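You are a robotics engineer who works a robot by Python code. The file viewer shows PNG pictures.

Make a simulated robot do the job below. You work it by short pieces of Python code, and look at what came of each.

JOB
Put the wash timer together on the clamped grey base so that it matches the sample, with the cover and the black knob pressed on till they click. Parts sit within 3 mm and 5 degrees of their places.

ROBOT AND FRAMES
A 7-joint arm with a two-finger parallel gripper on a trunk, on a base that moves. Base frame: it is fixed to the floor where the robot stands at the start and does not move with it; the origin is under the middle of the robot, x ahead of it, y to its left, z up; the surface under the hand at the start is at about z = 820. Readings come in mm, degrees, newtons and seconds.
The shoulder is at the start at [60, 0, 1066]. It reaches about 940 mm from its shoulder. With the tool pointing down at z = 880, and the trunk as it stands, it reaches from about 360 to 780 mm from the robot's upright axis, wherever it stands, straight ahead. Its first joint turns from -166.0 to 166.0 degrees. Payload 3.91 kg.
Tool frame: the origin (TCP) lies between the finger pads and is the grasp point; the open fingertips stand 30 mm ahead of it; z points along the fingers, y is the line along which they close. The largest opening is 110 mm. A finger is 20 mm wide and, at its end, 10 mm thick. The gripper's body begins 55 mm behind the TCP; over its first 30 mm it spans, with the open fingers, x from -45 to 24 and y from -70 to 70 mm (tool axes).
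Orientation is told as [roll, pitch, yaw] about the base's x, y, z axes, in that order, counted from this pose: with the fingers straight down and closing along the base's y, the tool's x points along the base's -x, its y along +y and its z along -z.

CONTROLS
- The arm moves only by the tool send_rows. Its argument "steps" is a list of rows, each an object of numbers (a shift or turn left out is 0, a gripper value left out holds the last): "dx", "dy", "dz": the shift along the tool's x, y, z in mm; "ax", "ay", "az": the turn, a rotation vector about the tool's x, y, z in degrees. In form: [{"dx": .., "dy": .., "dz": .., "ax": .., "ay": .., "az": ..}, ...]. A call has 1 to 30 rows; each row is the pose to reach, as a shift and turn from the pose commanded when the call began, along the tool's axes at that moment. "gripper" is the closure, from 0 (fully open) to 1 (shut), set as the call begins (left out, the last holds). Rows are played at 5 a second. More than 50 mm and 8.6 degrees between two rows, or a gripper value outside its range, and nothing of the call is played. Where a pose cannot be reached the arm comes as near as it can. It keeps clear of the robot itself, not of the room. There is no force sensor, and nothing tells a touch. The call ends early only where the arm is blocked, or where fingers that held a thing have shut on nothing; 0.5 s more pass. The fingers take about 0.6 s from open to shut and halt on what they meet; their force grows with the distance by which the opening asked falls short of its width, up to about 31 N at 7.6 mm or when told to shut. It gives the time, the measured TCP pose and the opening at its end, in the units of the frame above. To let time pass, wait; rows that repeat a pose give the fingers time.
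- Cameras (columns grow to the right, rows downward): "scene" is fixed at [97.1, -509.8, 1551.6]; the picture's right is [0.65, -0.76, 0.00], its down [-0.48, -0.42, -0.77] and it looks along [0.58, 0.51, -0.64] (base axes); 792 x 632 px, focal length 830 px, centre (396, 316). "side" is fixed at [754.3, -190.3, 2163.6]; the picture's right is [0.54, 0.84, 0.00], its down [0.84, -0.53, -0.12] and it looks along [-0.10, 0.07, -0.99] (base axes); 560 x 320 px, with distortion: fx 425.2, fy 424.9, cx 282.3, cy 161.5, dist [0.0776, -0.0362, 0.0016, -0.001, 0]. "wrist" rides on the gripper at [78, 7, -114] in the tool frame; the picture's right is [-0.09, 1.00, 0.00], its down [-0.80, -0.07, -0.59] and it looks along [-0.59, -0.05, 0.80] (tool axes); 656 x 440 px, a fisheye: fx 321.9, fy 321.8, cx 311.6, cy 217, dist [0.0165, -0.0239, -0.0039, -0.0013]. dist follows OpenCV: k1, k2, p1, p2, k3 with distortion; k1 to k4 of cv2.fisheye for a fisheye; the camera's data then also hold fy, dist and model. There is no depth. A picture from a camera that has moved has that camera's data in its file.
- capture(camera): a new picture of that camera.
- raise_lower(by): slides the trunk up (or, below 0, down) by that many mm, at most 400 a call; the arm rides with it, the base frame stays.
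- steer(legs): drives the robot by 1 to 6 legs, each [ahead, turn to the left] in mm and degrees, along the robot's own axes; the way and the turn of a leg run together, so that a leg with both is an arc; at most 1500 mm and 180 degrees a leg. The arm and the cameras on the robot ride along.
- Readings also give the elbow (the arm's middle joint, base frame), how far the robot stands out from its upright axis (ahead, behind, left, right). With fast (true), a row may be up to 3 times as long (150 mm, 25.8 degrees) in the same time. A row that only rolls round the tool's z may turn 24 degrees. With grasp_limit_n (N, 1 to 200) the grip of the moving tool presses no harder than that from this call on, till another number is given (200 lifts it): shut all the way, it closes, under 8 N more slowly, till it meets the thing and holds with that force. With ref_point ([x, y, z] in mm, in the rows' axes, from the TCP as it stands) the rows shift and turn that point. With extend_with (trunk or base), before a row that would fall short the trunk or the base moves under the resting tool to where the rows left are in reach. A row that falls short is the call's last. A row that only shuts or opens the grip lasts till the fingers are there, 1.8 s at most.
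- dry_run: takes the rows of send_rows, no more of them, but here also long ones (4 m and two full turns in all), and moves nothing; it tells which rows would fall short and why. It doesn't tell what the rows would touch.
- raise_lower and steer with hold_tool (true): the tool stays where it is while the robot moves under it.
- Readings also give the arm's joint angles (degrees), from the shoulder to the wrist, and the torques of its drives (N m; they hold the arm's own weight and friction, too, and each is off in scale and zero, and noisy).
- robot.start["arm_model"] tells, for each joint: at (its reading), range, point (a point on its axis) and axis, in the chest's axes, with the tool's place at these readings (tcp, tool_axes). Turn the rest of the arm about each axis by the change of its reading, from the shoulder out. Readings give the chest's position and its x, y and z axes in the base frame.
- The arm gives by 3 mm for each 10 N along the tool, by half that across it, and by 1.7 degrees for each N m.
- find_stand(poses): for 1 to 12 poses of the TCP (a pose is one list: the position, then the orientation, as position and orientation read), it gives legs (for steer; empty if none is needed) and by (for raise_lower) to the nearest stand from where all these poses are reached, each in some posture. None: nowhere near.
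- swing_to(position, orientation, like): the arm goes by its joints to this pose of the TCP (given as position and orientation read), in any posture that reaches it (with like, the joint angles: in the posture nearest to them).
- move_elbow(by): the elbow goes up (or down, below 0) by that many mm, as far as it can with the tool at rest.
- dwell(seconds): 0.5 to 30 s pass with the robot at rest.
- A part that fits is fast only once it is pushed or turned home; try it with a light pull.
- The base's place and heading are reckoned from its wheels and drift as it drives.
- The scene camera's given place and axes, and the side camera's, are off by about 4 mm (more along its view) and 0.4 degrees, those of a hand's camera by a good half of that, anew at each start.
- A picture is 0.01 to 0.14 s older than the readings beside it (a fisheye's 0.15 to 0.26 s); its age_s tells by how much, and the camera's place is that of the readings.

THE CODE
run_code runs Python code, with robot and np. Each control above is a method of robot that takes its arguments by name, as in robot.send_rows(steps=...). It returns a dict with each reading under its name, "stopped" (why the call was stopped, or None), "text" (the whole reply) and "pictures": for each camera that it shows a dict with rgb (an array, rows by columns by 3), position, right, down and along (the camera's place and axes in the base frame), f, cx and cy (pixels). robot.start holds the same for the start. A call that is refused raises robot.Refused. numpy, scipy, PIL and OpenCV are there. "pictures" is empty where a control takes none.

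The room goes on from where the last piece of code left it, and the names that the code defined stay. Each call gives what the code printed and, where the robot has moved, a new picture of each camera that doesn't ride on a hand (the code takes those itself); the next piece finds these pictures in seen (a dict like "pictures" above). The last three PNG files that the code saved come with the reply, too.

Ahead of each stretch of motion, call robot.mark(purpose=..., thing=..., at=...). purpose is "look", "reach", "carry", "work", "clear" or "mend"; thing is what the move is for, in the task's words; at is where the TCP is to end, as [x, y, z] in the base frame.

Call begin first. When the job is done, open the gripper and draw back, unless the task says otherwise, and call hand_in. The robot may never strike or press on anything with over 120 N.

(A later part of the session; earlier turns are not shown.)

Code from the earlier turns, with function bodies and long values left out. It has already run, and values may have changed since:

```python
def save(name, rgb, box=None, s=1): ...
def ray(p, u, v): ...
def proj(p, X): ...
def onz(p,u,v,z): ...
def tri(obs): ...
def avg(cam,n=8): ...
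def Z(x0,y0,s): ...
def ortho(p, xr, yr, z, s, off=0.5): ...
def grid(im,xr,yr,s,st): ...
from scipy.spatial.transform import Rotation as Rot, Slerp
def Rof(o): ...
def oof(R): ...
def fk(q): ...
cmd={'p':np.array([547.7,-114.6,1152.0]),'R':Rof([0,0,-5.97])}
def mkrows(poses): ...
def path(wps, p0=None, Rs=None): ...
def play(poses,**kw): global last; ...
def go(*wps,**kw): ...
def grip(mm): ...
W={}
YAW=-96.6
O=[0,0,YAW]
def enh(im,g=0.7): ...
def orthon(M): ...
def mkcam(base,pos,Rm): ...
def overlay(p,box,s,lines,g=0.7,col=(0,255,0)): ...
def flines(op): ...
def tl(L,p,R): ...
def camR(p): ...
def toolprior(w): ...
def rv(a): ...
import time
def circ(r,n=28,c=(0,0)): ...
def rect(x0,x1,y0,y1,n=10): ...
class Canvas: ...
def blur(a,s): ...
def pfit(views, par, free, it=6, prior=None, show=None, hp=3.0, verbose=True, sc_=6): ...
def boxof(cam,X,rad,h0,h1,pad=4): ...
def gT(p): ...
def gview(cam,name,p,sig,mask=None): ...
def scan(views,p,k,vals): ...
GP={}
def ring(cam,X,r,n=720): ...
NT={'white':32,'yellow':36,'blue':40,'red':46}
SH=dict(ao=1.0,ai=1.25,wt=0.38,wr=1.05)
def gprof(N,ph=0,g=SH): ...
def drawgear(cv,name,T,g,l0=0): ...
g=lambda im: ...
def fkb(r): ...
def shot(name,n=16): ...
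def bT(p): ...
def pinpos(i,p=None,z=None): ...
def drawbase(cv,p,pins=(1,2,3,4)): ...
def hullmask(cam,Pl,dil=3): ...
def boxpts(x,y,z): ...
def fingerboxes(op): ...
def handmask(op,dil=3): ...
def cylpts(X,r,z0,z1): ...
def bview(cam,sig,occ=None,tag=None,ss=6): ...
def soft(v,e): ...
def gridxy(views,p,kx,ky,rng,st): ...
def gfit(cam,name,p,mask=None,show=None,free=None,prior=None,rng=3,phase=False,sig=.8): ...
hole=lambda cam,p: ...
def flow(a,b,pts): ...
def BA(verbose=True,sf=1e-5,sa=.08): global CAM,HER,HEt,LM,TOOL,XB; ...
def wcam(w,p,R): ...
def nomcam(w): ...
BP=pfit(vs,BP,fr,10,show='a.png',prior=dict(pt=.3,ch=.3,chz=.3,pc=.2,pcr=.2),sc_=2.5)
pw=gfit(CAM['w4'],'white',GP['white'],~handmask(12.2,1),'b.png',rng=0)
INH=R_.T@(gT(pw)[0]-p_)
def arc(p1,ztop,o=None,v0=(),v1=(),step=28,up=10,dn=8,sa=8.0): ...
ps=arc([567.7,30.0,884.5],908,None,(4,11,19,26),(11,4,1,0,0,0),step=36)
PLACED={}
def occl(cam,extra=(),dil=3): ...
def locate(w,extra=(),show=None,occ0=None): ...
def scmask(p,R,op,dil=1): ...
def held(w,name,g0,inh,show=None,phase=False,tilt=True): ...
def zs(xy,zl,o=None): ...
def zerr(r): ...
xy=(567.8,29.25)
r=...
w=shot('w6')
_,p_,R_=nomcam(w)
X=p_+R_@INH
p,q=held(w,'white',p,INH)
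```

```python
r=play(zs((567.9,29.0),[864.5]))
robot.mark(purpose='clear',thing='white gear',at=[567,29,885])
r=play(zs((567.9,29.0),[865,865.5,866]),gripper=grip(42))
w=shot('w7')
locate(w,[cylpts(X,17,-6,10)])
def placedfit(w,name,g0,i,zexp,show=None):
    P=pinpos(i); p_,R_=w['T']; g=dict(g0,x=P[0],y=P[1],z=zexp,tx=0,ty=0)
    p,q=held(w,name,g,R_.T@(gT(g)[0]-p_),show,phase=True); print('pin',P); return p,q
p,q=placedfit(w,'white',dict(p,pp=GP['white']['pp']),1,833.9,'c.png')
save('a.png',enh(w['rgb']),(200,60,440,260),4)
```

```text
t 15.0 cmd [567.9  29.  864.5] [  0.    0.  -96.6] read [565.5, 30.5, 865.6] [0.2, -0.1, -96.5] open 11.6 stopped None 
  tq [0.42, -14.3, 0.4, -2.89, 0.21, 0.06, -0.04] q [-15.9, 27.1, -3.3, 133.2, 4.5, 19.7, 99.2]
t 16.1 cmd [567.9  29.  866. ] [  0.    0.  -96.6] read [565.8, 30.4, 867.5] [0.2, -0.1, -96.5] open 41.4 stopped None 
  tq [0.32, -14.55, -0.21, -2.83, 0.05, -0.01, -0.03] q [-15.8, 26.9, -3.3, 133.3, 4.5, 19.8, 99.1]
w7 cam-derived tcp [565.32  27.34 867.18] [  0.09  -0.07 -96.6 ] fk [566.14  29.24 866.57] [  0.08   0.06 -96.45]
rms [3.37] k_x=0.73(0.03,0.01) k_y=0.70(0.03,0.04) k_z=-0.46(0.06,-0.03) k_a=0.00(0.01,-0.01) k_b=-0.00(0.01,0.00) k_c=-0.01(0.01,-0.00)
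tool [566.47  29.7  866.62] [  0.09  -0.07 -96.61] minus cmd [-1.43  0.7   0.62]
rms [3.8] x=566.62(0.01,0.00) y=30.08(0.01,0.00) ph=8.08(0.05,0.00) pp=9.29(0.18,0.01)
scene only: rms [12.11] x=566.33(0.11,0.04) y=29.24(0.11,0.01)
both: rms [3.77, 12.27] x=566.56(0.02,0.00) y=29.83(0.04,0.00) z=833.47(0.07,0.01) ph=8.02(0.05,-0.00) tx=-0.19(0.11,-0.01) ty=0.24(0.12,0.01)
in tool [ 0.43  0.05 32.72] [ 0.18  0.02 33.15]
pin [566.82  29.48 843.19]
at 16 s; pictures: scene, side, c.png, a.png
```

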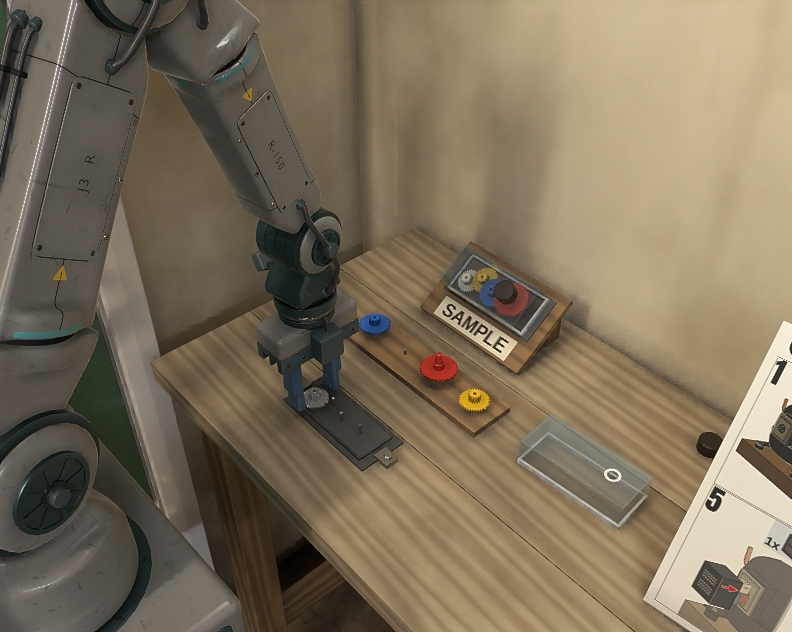

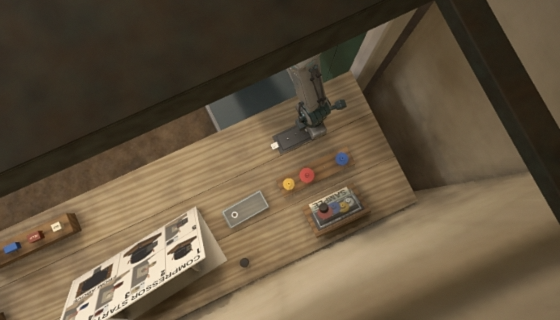

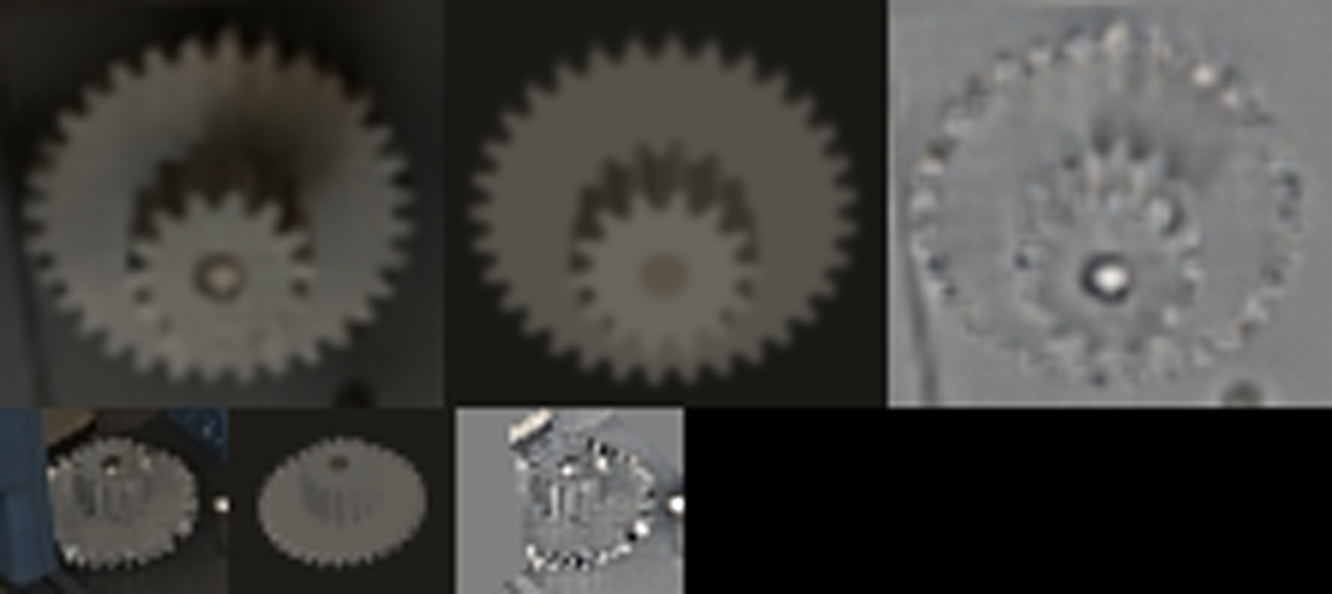

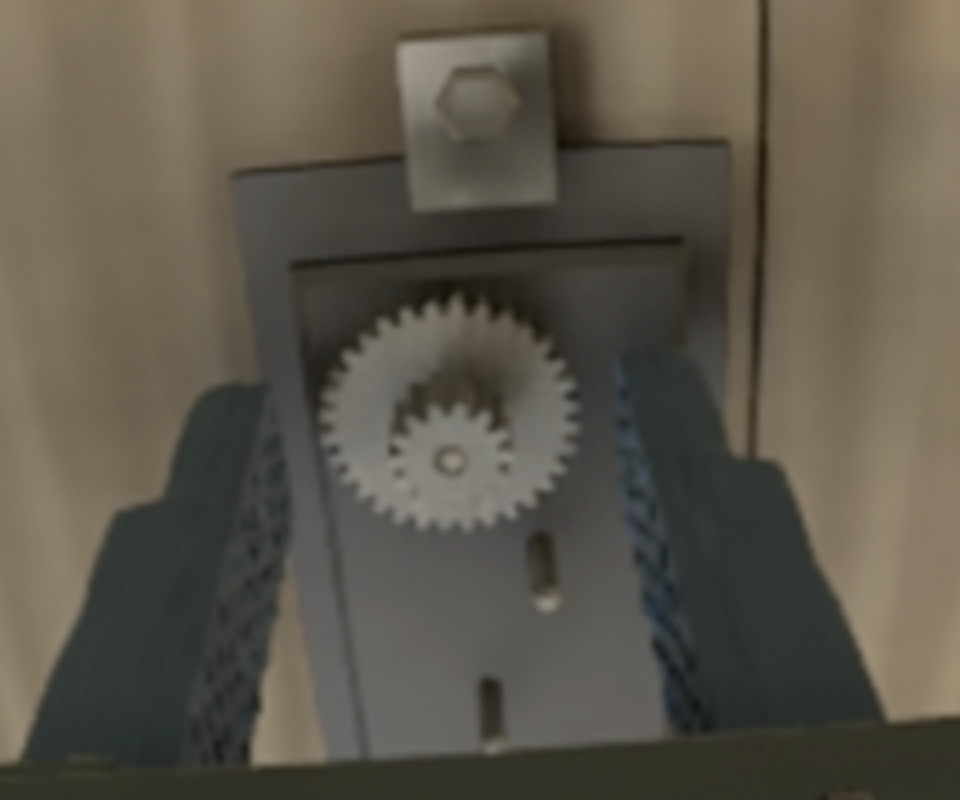

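```python
PLACED['white']=dict(q,x=pinpos(1)[0],y=pinpos(1)[1],z=833.8,tx=0,ty=0)
robot.mark(purpose='reach',thing='yellow gear',at=[684,-123,872])
ps=arc([685.1,-122.8,872.0],935,None,(8,24),(26,12,4,0.5,0,0),step=42); print(len(ps),[p.round(0) for p,_ in ps])
r=play(ps,gripper=grip(46))
w=shot('w8')
cam,p_,R_=nomcam(w); w['cam']=cam; w['T']=(p_,R_); print(p_)
py=gfit(cam,'yellow',GP['yellow'],~handmask(w['open']),'b.png',phase=True)
print('in tool',R_.T@(gT(py)[0]-p_))
save('a.png',enh(w['rgb']),(0,0,656,270),2.2)
```

```text
14 [array([568.,  29., 874.]), array([568.,  29., 890.]), array([574.,  21., 907.]), array([591.,  -1., 918.]), array([614., -31., 924.]), array([639., -63., 925.]), array([662., -93., 920.]), array([ 679., -114.,  912.]), array([ 685., -123.,  898.]), array([ 685., -123.,  884.]), array([ 685., -123.,  876.]), array([ 685., -123.,  872.]), array([ 685., -123.,  872.]), array([ 685., -123.,  872.])]
t 19.1 cmd [ 685.1 -122.8  872. ] [  0.    0.  -96.6] read [684.0, -121.9, 872.6] [0.2, -0.1, -96.5] open 45.4 stopped None 
  tq [-0.1, -18.5, -0.63, -4.51, 0.08, -0.07, 0.01] q [2.6, 37.4, -5.6, 108.6, 6.2, 34.2, 78.3]
w8 cam-derived tcp [ 683.65 -125.51  872.55] [  0.14   0.02 -96.52] fk [ 684.54 -123.27  872.07] [  0.1    0.08 -96.46]
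[ 684.06 -123.56  872.41]
rms [3.65] x=684.68(0.01,-0.00) y=-123.13(0.01,-0.00) ph=5.85(0.04,0.00) pp=7.90(0.19,-0.01)
in tool [ 0.49  0.48 32.36]
at 19 s; pictures: scene, side, b.png, a.png
```

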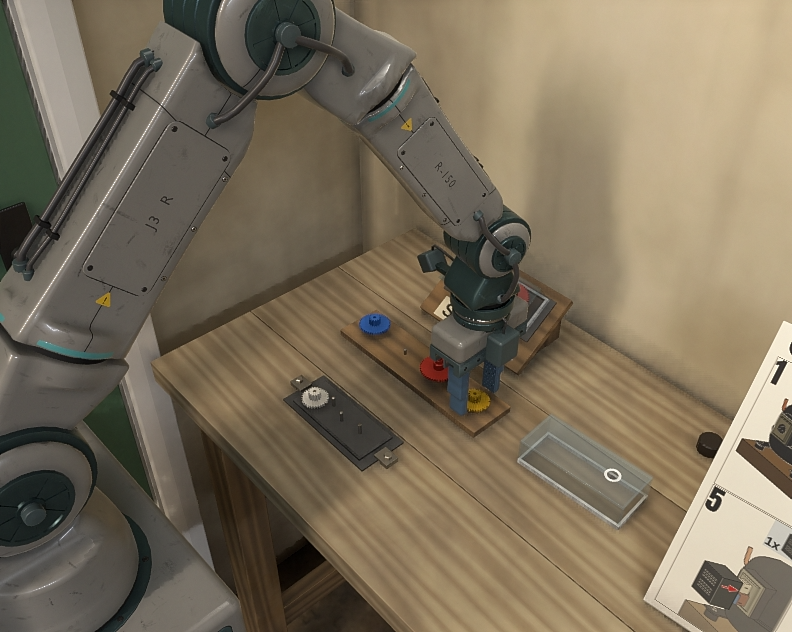

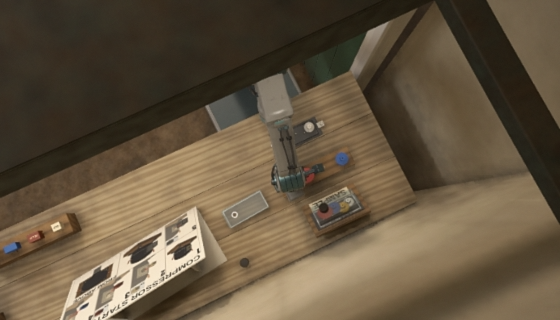

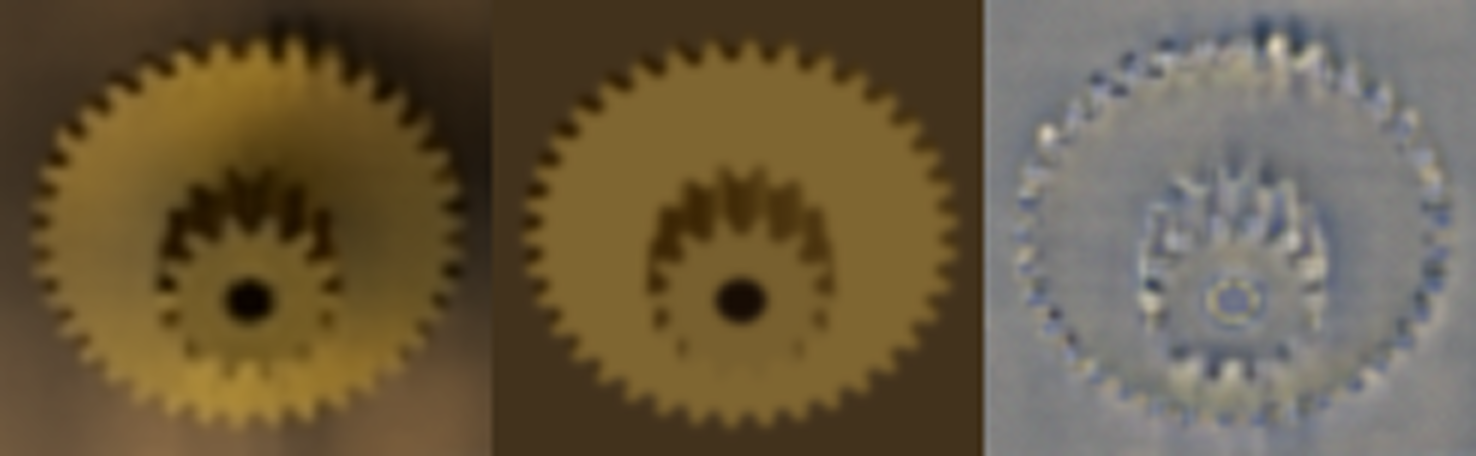

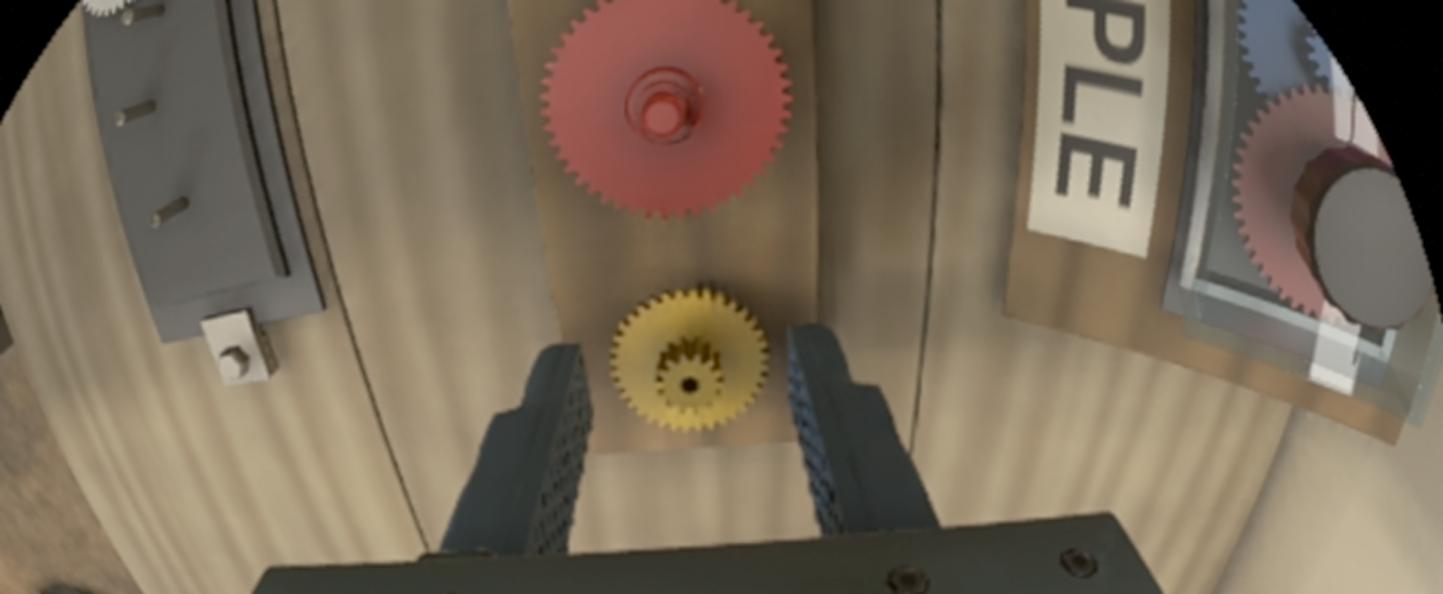

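```python
r=play(zs((685.4,-122.8),[872]),gripper=1.0,grasp_limit_n=15)
w=shot('w9')
save('a.png',enh(w['rgb']),(220,0,410,260),4.5)
locate(W['w8']); locate(w)
def jointbase(tags,extra={}):
    global BP
    vs=[bview(CAM['w2'],.8,handmask(42),'w2'),bview(CAM['w4'],.8,handmask(13),'w4'),bview(CAM['sc'],.35),bview(CAM['w1'],.8,None,'w1')]
    for t in tags: vs.append(bview(nomcam(W[t])[0],.8,handmask(W[t]['open'])|occl(W[t]['cam'],extra.get(t,())),t))
    par=dict(BP); fr={k:.2 for k in BP if k not in('dx0','dy0')}; fr['byaw']=.15; pri=dict(pt=.1,ch=.1,chz=.1,pc=.2,pcr=.2)
    for t in ['w2','w4','w1']+list(tags):
        d=W[t]['cam']['position']-nomcam(W[t])[0]['position'] if t in tags else np.zeros(3)
        for j,k in enumerate('xyz'): par[t+'_'+k]=d[j]; fr[t+'_'+k]=.2; pri[t+'_'+k]=(0,.1 if t in tags else .05)
        for k in 'abc': par[t+'_'+k]=0; fr[t+'_'+k]=.05; pri[t+'_'+k]=(0,.012)
    par=pfit(vs,par,fr,6,prior=pri); BP={k:par[k] for k in BP}
    print([pinpos(i) for i in range(1,5)],[np.linalg.norm(pinpos(i)-pinpos(i+1)) for i in range(1,4)])
BP_old=dict(BP); BP.update(ch=2.,chz=3.)
t0=time.time(); jointbase(['w5','w7','w9'],{'w5':[cylpts(np.array([566.7,30.3,852.2]),17,-6,10)]}); print(time.time()-t0)
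```

```text
t 21.2 cmd [ 685.4 -122.8  872. ] [  0.    0.  -96.6] read [684.4, -121.6, 872.1] [0.2, -0.1, -96.5] open 12.5 stopped None 
  tq [-0.11, -18.52, -0.63, -4.61, 0.07, 0.03, 0.01] q [2.5, 37.5, -5.6, 108.5, 6.2, 34.2, 78.4]
w9 cam-derived tcp [ 684.14 -125.15  872.08] [  0.14   0.   -96.52] fk [ 685.2  -122.55  871.62] [  0.1    0.07 -96.45]
rms [5.36] k_x=-0.69(0.06,0.05) k_y=0.15(0.05,0.02) k_z=-0.37(0.07,0.03) k_a=-0.01(0.01,0.00) k_b=-0.01(0.01,0.01) k_c=-0.01(0.02,0.00)
tool [ 683.38 -123.43  872.04] [  0.15   0.02 -96.53] minus cmd [-1.72 -0.63  0.04]
rms [5.38] k_x=-0.77(0.06,-0.00) k_y=-0.06(0.05,0.01) k_z=-0.50(0.07,-0.01) k_a=-0.00(0.01,-0.00) k_b=-0.01(0.01,0.00) k_c=-0.01(0.01,0.01)
tool [ 683.82 -123.16  871.43] [  0.15   0.   -96.53] minus cmd [-1.58 -0.36 -0.57]
rms [4.23, 5.46, 8.61, 4.17, 5.12, 3.18, 5.4] bx=567.33(0.02,-0.01) by=-13.79(0.03,0.00) bz=823.07(0.04,0.01) byaw=-7.22(0.01,-0.00) hw=31.87(0.02,0.02) hl=75.62(0.02,-0.00) pt=2.29(0.03,0.00) dw=26.21(0.03,0.01) dl=63.85(0.03,0.04) dh=4.51(0.05,-0.03) ch=2.68(0.03,0.05) cw=8.90(0.01,0.01) c0=69.89(0.02,0.01) c1=91.55(0.02,-0.00) cz=3.94(0.03,-0.02) pr=1.73(0.02,0.00) ph_=15.67(0.07,0.02) pc=1.30(0.08,-0.01) u1=-5.92(0.07,0.02) v1=42.77(0.05,-0.00) u2=4.89(0.04,0.00) v2=20.33(0.04,-0.01) u3=-3.72(0.04,0.01) v3=-5.09(0.05,-0.00) u4=-0.05(0.07,0.00) v4=-34.82(0.06,0.01) chz=3.64(0.04,-0.01) pcr=0.65(0.04,-0.00) w2_x=0.02(0.04,0.00) w2_y=-0.03(0.04,-0.03) w2_z=0.08(0.04,-0.01) w2_a=-0.02(0.01,0.00) w2_b=-0.00(0.01,-0.00) w2_c=0.00(0.01,-0.01) w4_x=-0.04(0.04,0.02) w4_y=-0.02(0.03,-0.00) w4_z=-0.04(0.04,-0.00) w4_a=-0.01(0.01,-0.00) w4_b=-0.00(0.01,0.00) w4_c=0.02(0.01,-0.00) w1_x=0.01(0.04,0.00) w1_y=-0.03(0.04,0.00) w1_z=0.02(0.04,0.02) w1_a=0.01(0.01,0.00) w1_b=0.01(0.01,0.00) w1_c=0.02(0.01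,0.00) w5_x=0.43(0.05,-0.00) w5_y=-0.46(0.05,0.02) w5_z=0.38(0.07,0.01) w5_a=-0.04(0.01,-0.01) w5_b=-0.03(0.01,-0.00) w5_c=0.01(0.01,0.00) w7_x=0.60(0.04,0.00) w7_y=0.48(0.04,0.02) w7_z=-0.48(0.07,0.04) w7_a=0.02(0.01,-0.00) w7_b=-0.03(0.01,0.00) w7_c=0.02(0.01,-0.00) w9_x=-0.40(0.06,0.00) w9_y=-0.06(0.05,0.01) w9_z=-0.10(0.07,-0.01) w9_a=-0.01(0.01,-0.00) w9_b=0.01(0.01,0.00) w9_c=0.01(0.01,0.00)
[array([566.84,  29.38, 843.25]), array([574.74,   5.76, 843.25]), array([563.  , -18.38, 843.25]), array([562.9 , -48.33, 843.25])] [np.float64(24.905710181589406), np.float64(26.843757248963506), np.float64(29.95222066831365)]
16.334167003631592
at 21 s; pictures: scene, side, a.png
```

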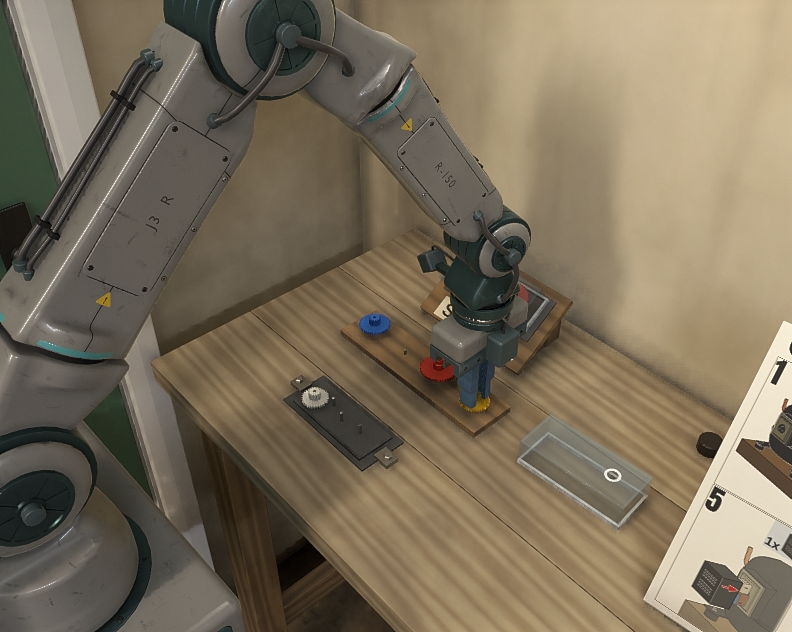

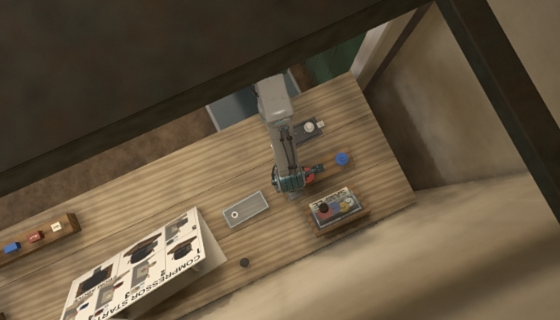

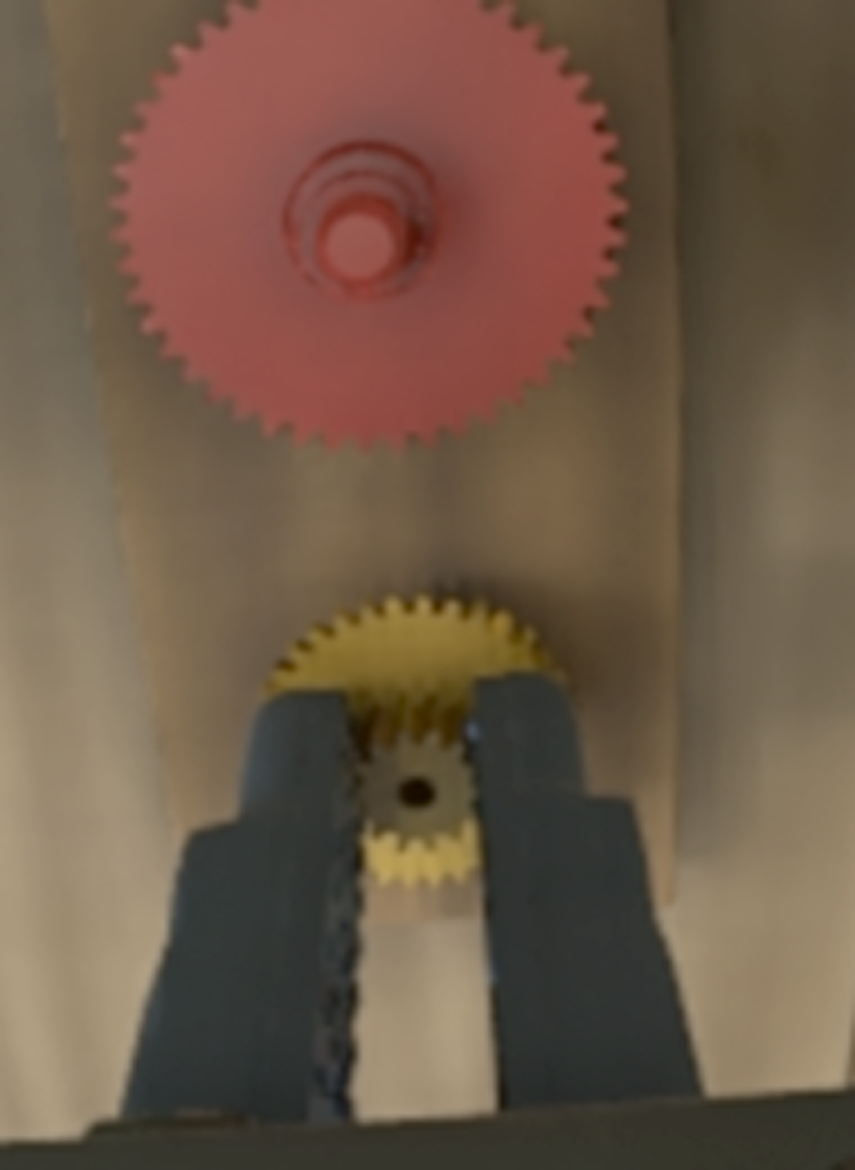

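```python
cam,p_,R_=nomcam(w)
py=gfit(cam,'yellow',py,~handmask(w['open'],1),rng=0,phase=True); INH=R_.T@(gT(py)[0]-p_); print(INH)
def meshturn(prev,i,name,ph):
    d=pinpos(i)-pinpos(i-1); th=np.degrees(np.arctan2(d[1],d[0])); g=PLACED[prev]
    fa=(g['ph']+g['pp']-th)/(360/14); P=360/NT[name]; want=th+180+(0.5-fa)*P
    return (want-ph+P/2)%P-P/2
dy=meshturn('white',2,'yellow',py['ph']); print('turn',dy)
robot.mark(purpose='carry',thing='yellow gear',at=[575,6,871])
ps=arc([575.8,6.0,889.3],913,[0,0,YAW+dy],(4,11,20),(11,4,1,0,0,0),step=42); print(len(ps))
r=play(ps)
w=shot('w10')
_,p_,R_=nomcam(w); X=p_+R_@INH
locate(w,[cylpts(X,19,-3,0),cylpts(X,8,-11,10)])
p,q=held(w,'yellow',dict(py,ph=py['ph']+dy),INH,'c.png',phase=True); print(pinpos(2),meshturn('white',2,'yellow',q['ph']))
gfit(w['cam'],'white',PLACED['white'],~(handmask(w['open'])|hullmask(w['cam'],[cylpts(X,19,-3,0)],2)),rng=0)
save('a.png',enh(w['rgb']),(200,0,440,260),4)
save('b.png',w['sc']['rgb'],(275,340,415,480),7)
```

```text
rms [4.28] x=684.71(0.03,-0.00) y=-122.95(0.03,-0.00) ph=5.98(0.09,-0.00) pp=7.48(0.41,-0.00)
[ 0.16  0.03 31.89]
turn 2.972408305376206
15
t 24.4 cmd [575.8   6.  889.3] [  0.     0.   -93.63] read [574.7, 6.9, 889.2] [-0.1, -0.1, -93.7] open 12.3 stopped None 
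  tq [-0.04, -13.81, -0.21, -3.53, 0.08, 0.04, -0.01] q [-12.6, 24.1, -4.0, 131.6, 3.8, 24.6, 93.2]
w10 cam-derived tcp [574.46   4.57 890.68] [ -0.24  -0.18 -93.7 ] fk [575.56   5.52 889.38] [ -0.19  -0.07 -93.69]
rms [3.95] k_x=0.59(0.03,0.04) k_y=-0.37(0.03,-0.00) k_z=0.60(0.05,0.00) k_a=-0.02(0.01,0.00) k_b=0.03(0.01,0.01) k_c=0.00(0.01,0.00)
tool [575.45   5.25 890.38] [ -0.27  -0.21 -93.69] minus cmd [-0.35 -0.75  1.08]
rms [4.52] x=575.32(0.05,-0.00) y=5.41(0.06,-0.00) ph=9.00(0.25,0.01) pp=8.46(0.80,0.01)
scene only: rms [11.82] x=575.28(0.17,0.03) y=5.39(0.18,0.03)
both: rms [4.51, 11.8] x=575.31(0.06,-0.00) y=5.50(0.10,-0.00) z=858.58(0.13,-0.00) ph=8.96(0.21,-0.02) tx=0.43(0.46,0.01) ty=0.32(0.40,0.02)
in tool [ 0.26  0.01 31.89] [ 0.35 -0.   31.8 ]
[574.74   5.76 843.25] -0.004685335180951711
rms [4.27] x=566.79(0.01,-0.00) y=29.88(0.01,0.00) ph=8.10(0.05,0.00) pp=9.21(0.17,0.00)
at 24 s; pictures: scene, side, c.png, a.png, b.png
```

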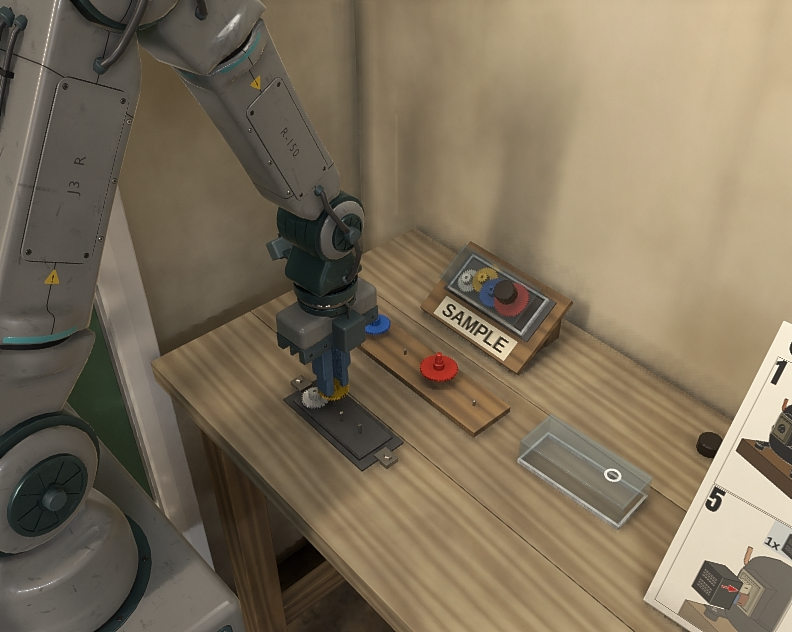

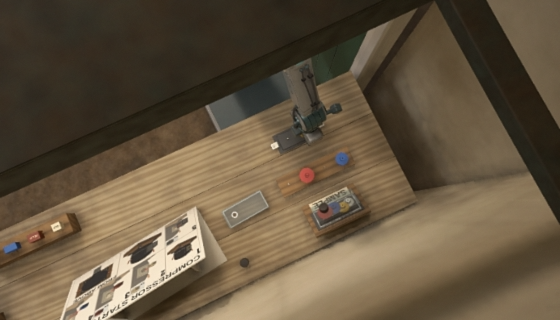

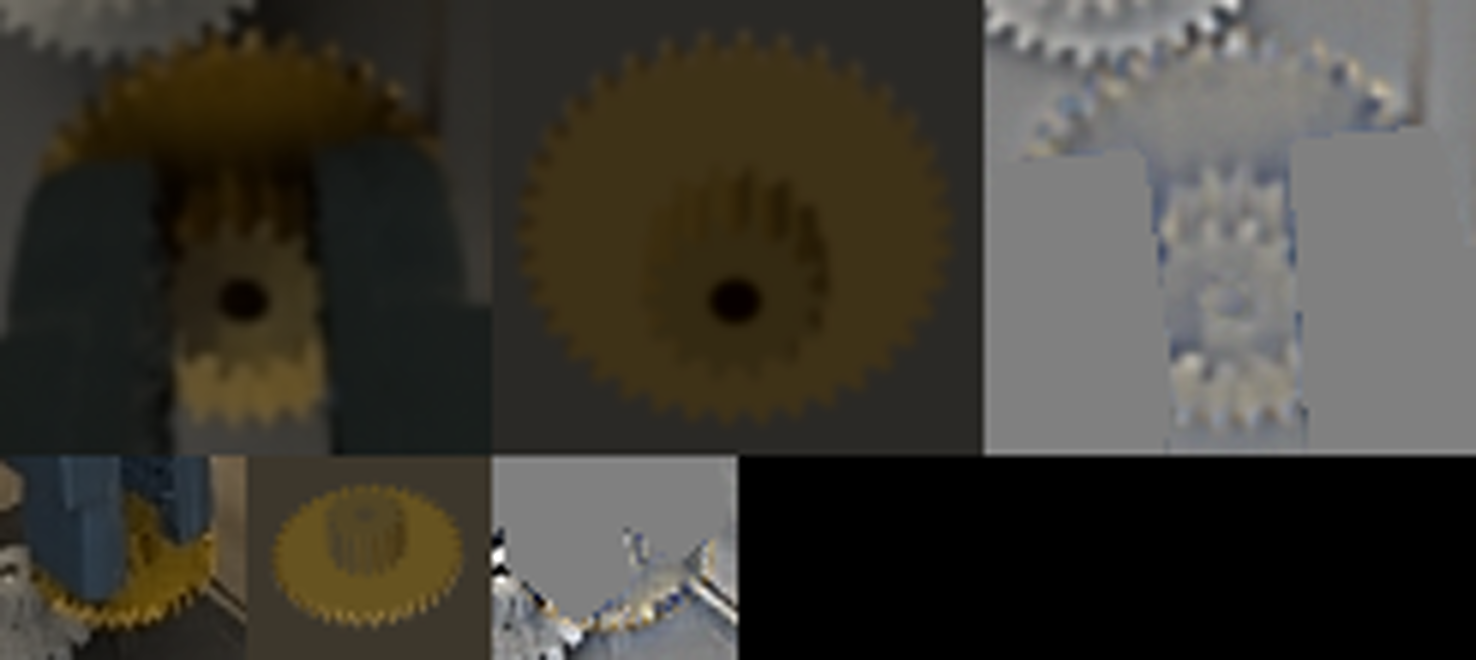

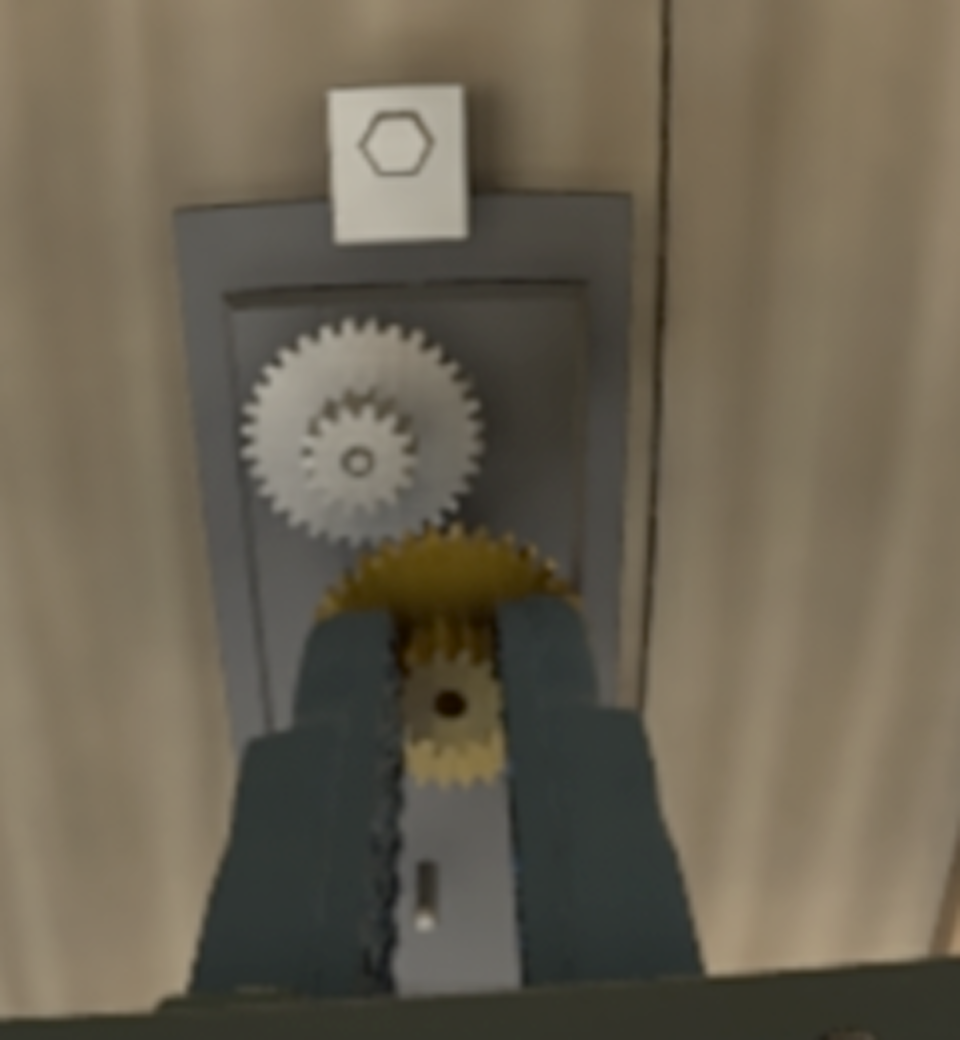

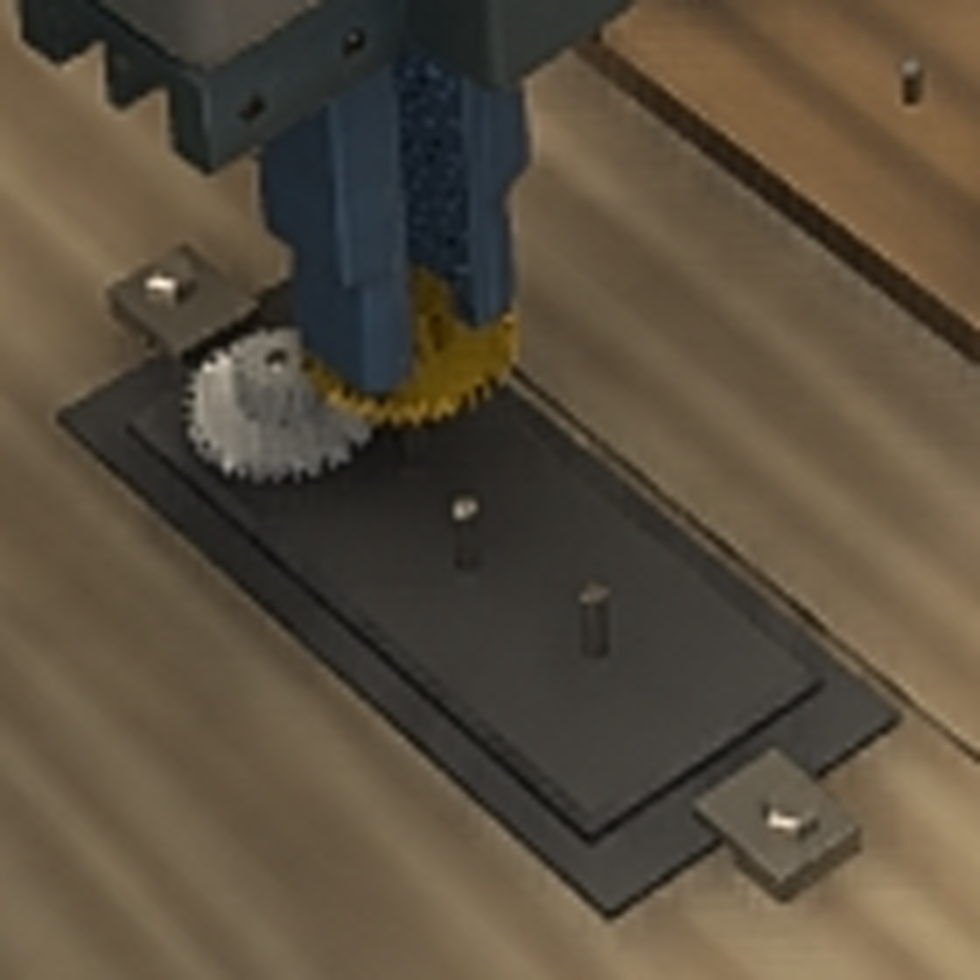

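```python
xy=(575.4,6.3)
r=play(zs(xy,[887.5,886,884.5,882.5,880]))
print('zerr',zerr(r))
if zerr(r)<2.6:
    r=play(zs(xy,[876.5,873.5,871,869.5,869.3])); print('zerr',zerr(r))
w=shot('w11')
_,p_,R_=nomcam(w); X=p_+R_@INH
locate(w,[cylpts(X,19,-3,0),cylpts(X,8,-11,10)])
p,q=held(w,'yellow',p,INH)
save('a.png',enh(w['rgb']),(200,0,440,260),4)
save('b.png',w['sc']['rgb'],(275,340,415,480),7)
```

```text
t 25.8 cmd [575.4   6.3 880. ] [  0.     0.   -93.63] read [574.3, 7.2, 880.4] [0.0, -0.1, -93.7] open 12.3 stopped None 
  tq [-0.39, -13.83, 0.06, -3.2, 0.1, 0.42, 0.01] q [-12.7, 25.4, -3.9, 131.9, 4.0, 22.9, 93.2]
zerr 0.21609410390021822
t 26.8 cmd [575.4   6.3 869.3] [  0.     0.   -93.63] read [574.4, 6.9, 870.2] [-0.1, -0.1, -93.7] open 12.3 stopped None 
  tq [0.31, -15.09, 0.22, -3.18, 0.14, 0.07, -0.04] q [-12.4, 27.2, -3.6, 131.8, 4.3, 21.3, 92.8]
zerr -0.008417169434665084
w11 cam-derived tcp [573.48   5.83 869.5 ] [ -0.29  -0.12 -93.84] fk [575.41   6.42 868.84] [ -0.19  -0.1  -93.59]
rms [3.77] k_x=0.46(0.03,0.04) k_y=-0.52(0.02,0.05) k_z=1.27(0.04,0.01) k_a=-0.01(0.01,-0.01) k_b=0.05(0.01,0.02) k_c=0.05(0.01,0.01)
tool [574.86   5.83 870.81] [ -0.34  -0.13 -93.8 ] minus cmd [-0.54 -0.47  1.51]
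rms [6.49] x=574.75(0.08,-0.00) y=5.95(0.08,-0.00) ph=8.58(0.30,0.00) pp=8.56(1.15,-0.01)
scene only: rms [12.17] x=574.41(0.20,0.00) y=5.62(0.22,0.00)
both: rms [6.48, 12.18] x=574.70(0.08,-0.01) y=5.89(0.12,-0.01) z=838.71(0.15,-0.02) ph=8.51(0.28,-0.00) tx=0.51(0.58,-0.07) ty=0.27(0.52,0.06)
in tool [ 0.19  0.07 31.89] [ 0.13  0.02 32.09]
at 27 s; pictures: scene, side, a.png, b.png
```

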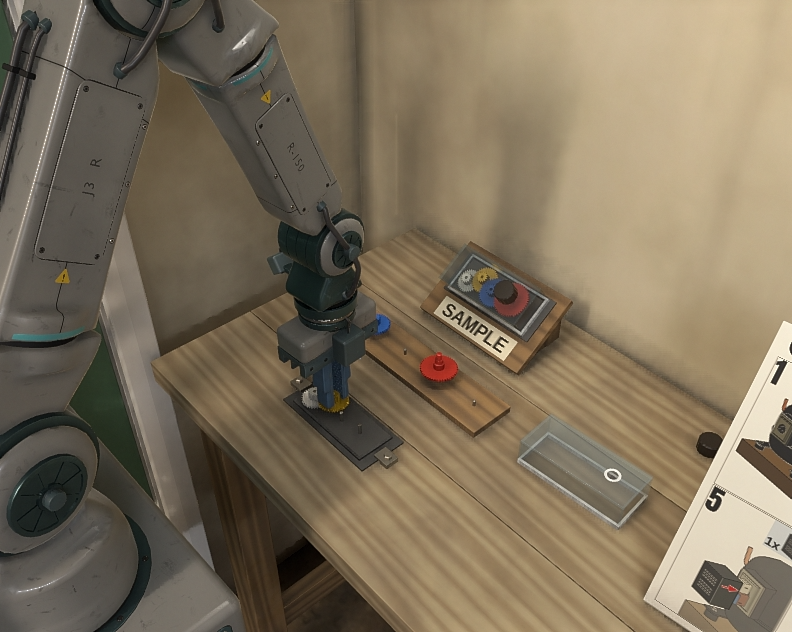

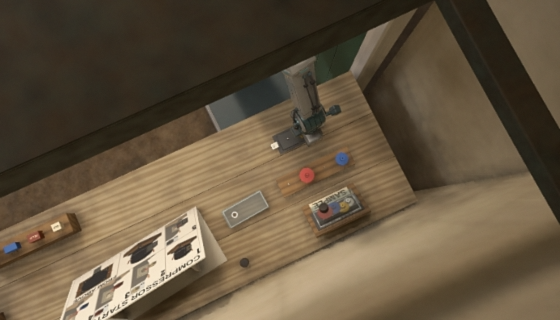

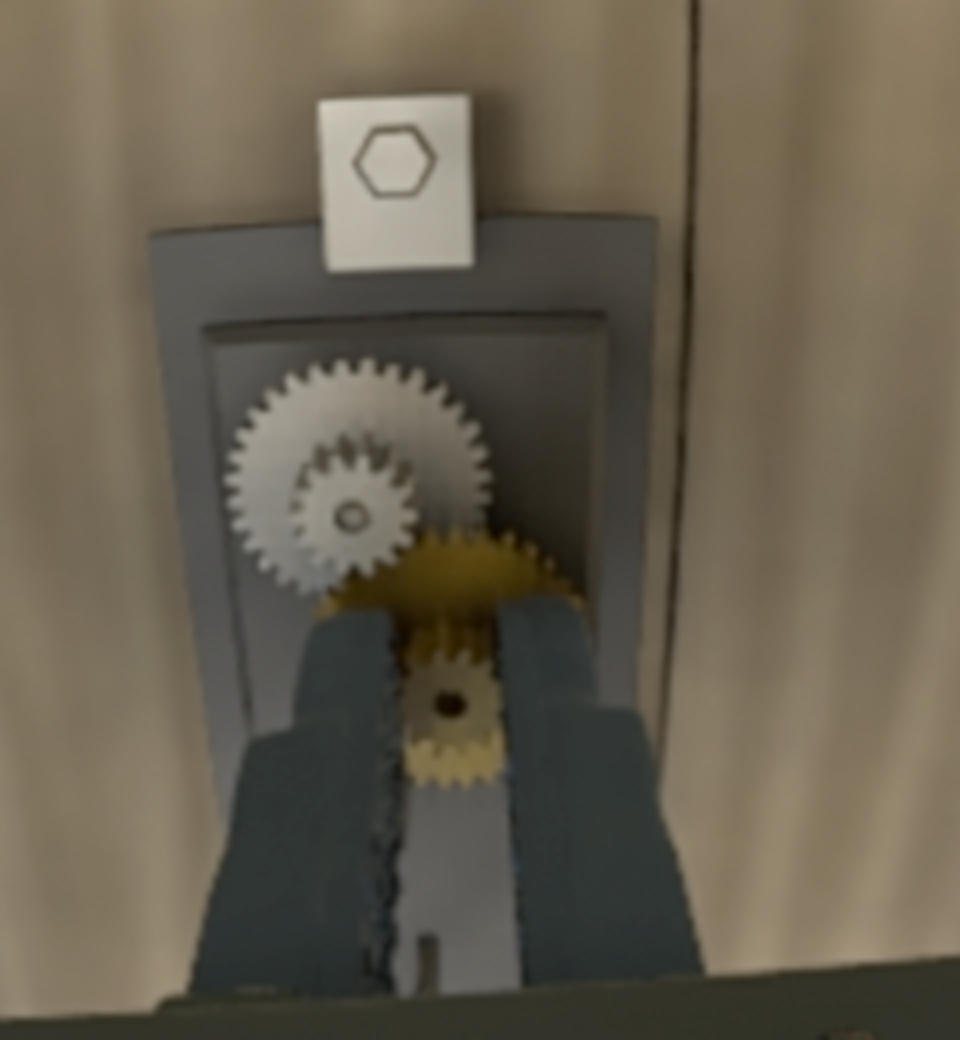

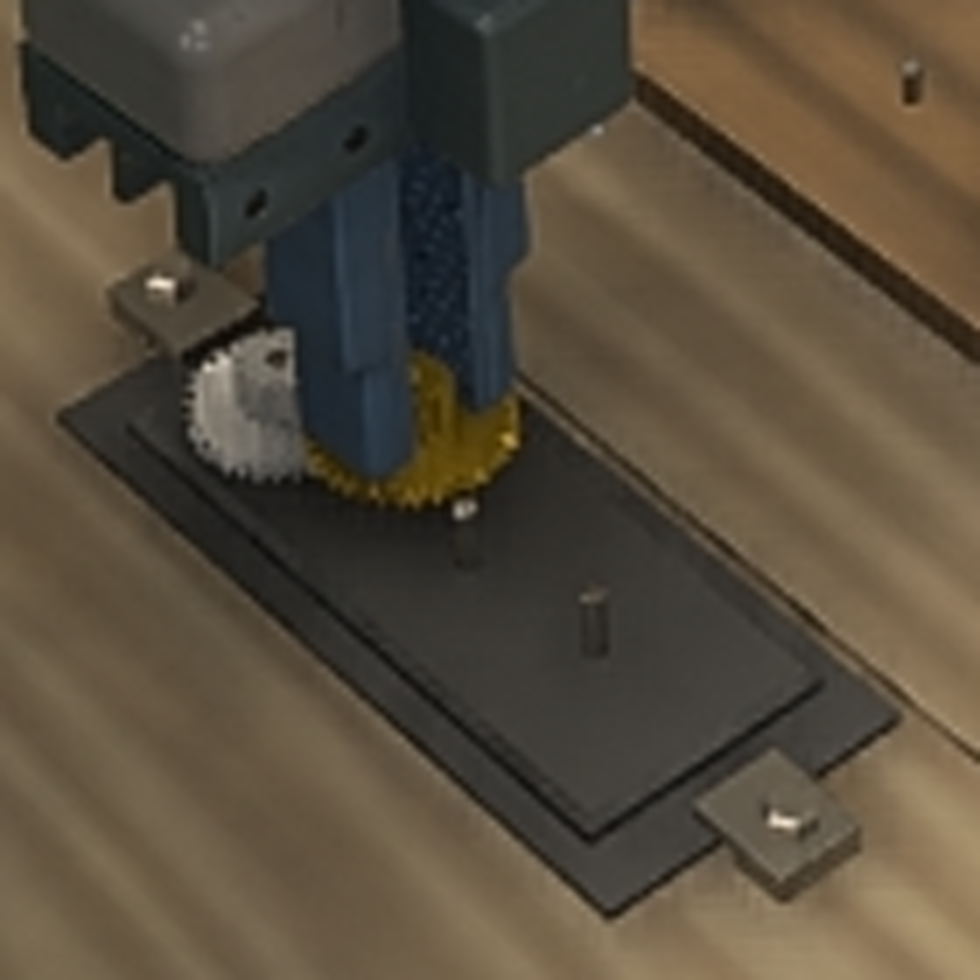

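```python
robot.mark(purpose='clear',thing='yellow gear',at=[575,6,893])
r=play(zs(xy,[870,871]),gripper=grip(46))
w=shot('w12')
locate(w,[cylpts(X,19,-3,0),cylpts(X,8,-11,10)])
p,q=placedfit(w,'yellow',dict(p,pp=7.8),2,838.8)
PLACED['yellow']=dict(q,x=pinpos(2)[0],y=pinpos(2)[1],z=838.8,tx=0,ty=0)
save('c.png',enh(w['rgb']),(200,60,440,260),4)
assert abs(q['z']-838.8)<1.2 and r['opening']>30
robot.mark(purpose='reach',thing='blue gear',at=[707,59,877])
ps=arc([708.4,59.3,876.8],925,O,(8,22),(22,10,3.5,0.5,0,0),step=45); print(len(ps))
r=play(ps)
w=shot('w13')
cam,p_,R_=nomcam(w); w['cam']=cam; w['T']=(p_,R_); print(p_)
pb=gfit(cam,'blue',GP['blue'],~handmask(w['open']),None,phase=True)
print('in tool',R_.T@(gT(pb)[0]-p_))
save('a.png',enh(w['rgb']),(0,0,656,270),2.2)
```

```text
t 27.8 cmd [575.4   6.3 871. ] [  0.     0.   -93.63] read [573.9, 5.8, 872.2] [-0.1, -0.1, -93.7] open 46.4 stopped None 
  tq [-0.16, -14.84, -0.42, -3.29, 0.04, 0.1, 0.01] q [-12.5, 26.8, -3.7, 132.1, 4.3, 21.5, 92.9]
w12 cam-derived tcp [573.43   6.02 871.29] [ -0.3   -0.11 -93.72] fk [573.37   6.32 870.57] [ -0.28  -0.12 -93.69]
rms [2.77] k_x=0.06(0.02,-0.02) k_y=0.18(0.02,-0.01) k_z=0.03(0.03,-0.05) k_a=0.01(0.01,0.00) k_b=0.01(0.01,-0.00) k_c=0.01(0.01,0.01)
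tool [573.62   6.24 871.37] [ -0.31  -0.11 -93.71] minus cmd [-1.78 -0.06  0.37]
rms [4.61] x=574.87(0.02,-0.00) y=6.22(0.02,-0.00) ph=8.55(0.07,-0.00) pp=7.69(0.28,0.01)
scene only: rms [10.45] x=574.33(0.15,-0.00) y=5.74(0.15,-0.00)
both: rms [4.58, 10.49] x=574.80(0.02,-0.00) y=6.02(0.05,-0.00) z=838.37(0.10,-0.00) ph=8.45(0.08,0.00) tx=0.23(0.17,0.01) ty=0.43(0.16,-0.01)
in tool [ 0.12  1.41 32.57] [-0.09  1.37 33.  ]
pin [574.74   5.76 843.25]
12
t 30.3 cmd [708.4  59.3 876.8] [  0.    0.  -96.6] read [707.8, 60.7, 878.2] [-0.1, 0.1, -96.4] open 46.4 stopped None 
  tq [0.13, -19.81, -0.52, -4.5, 0.09, -0.09, -0.02] q [-18.3, 38.4, -5.2, 105.0, 5.7, 36.8, 100.2]
w13 cam-derived tcp [707.5   57.56 878.67] [ -0.03   0.03 -96.6 ] fk [708.06  59.84 877.96] [  0.     0.2  -96.52]
[707.79  59.37 878.28]
rms [2.45] x=708.01(0.01,-0.00) y=59.14(0.01,-0.00) ph=4.58(0.04,0.00) pp=9.07(0.16,0.00)
in tool [-0.22  0.27 33.57]
at 30 s; pictures: scene, side, c.png, a.png
```

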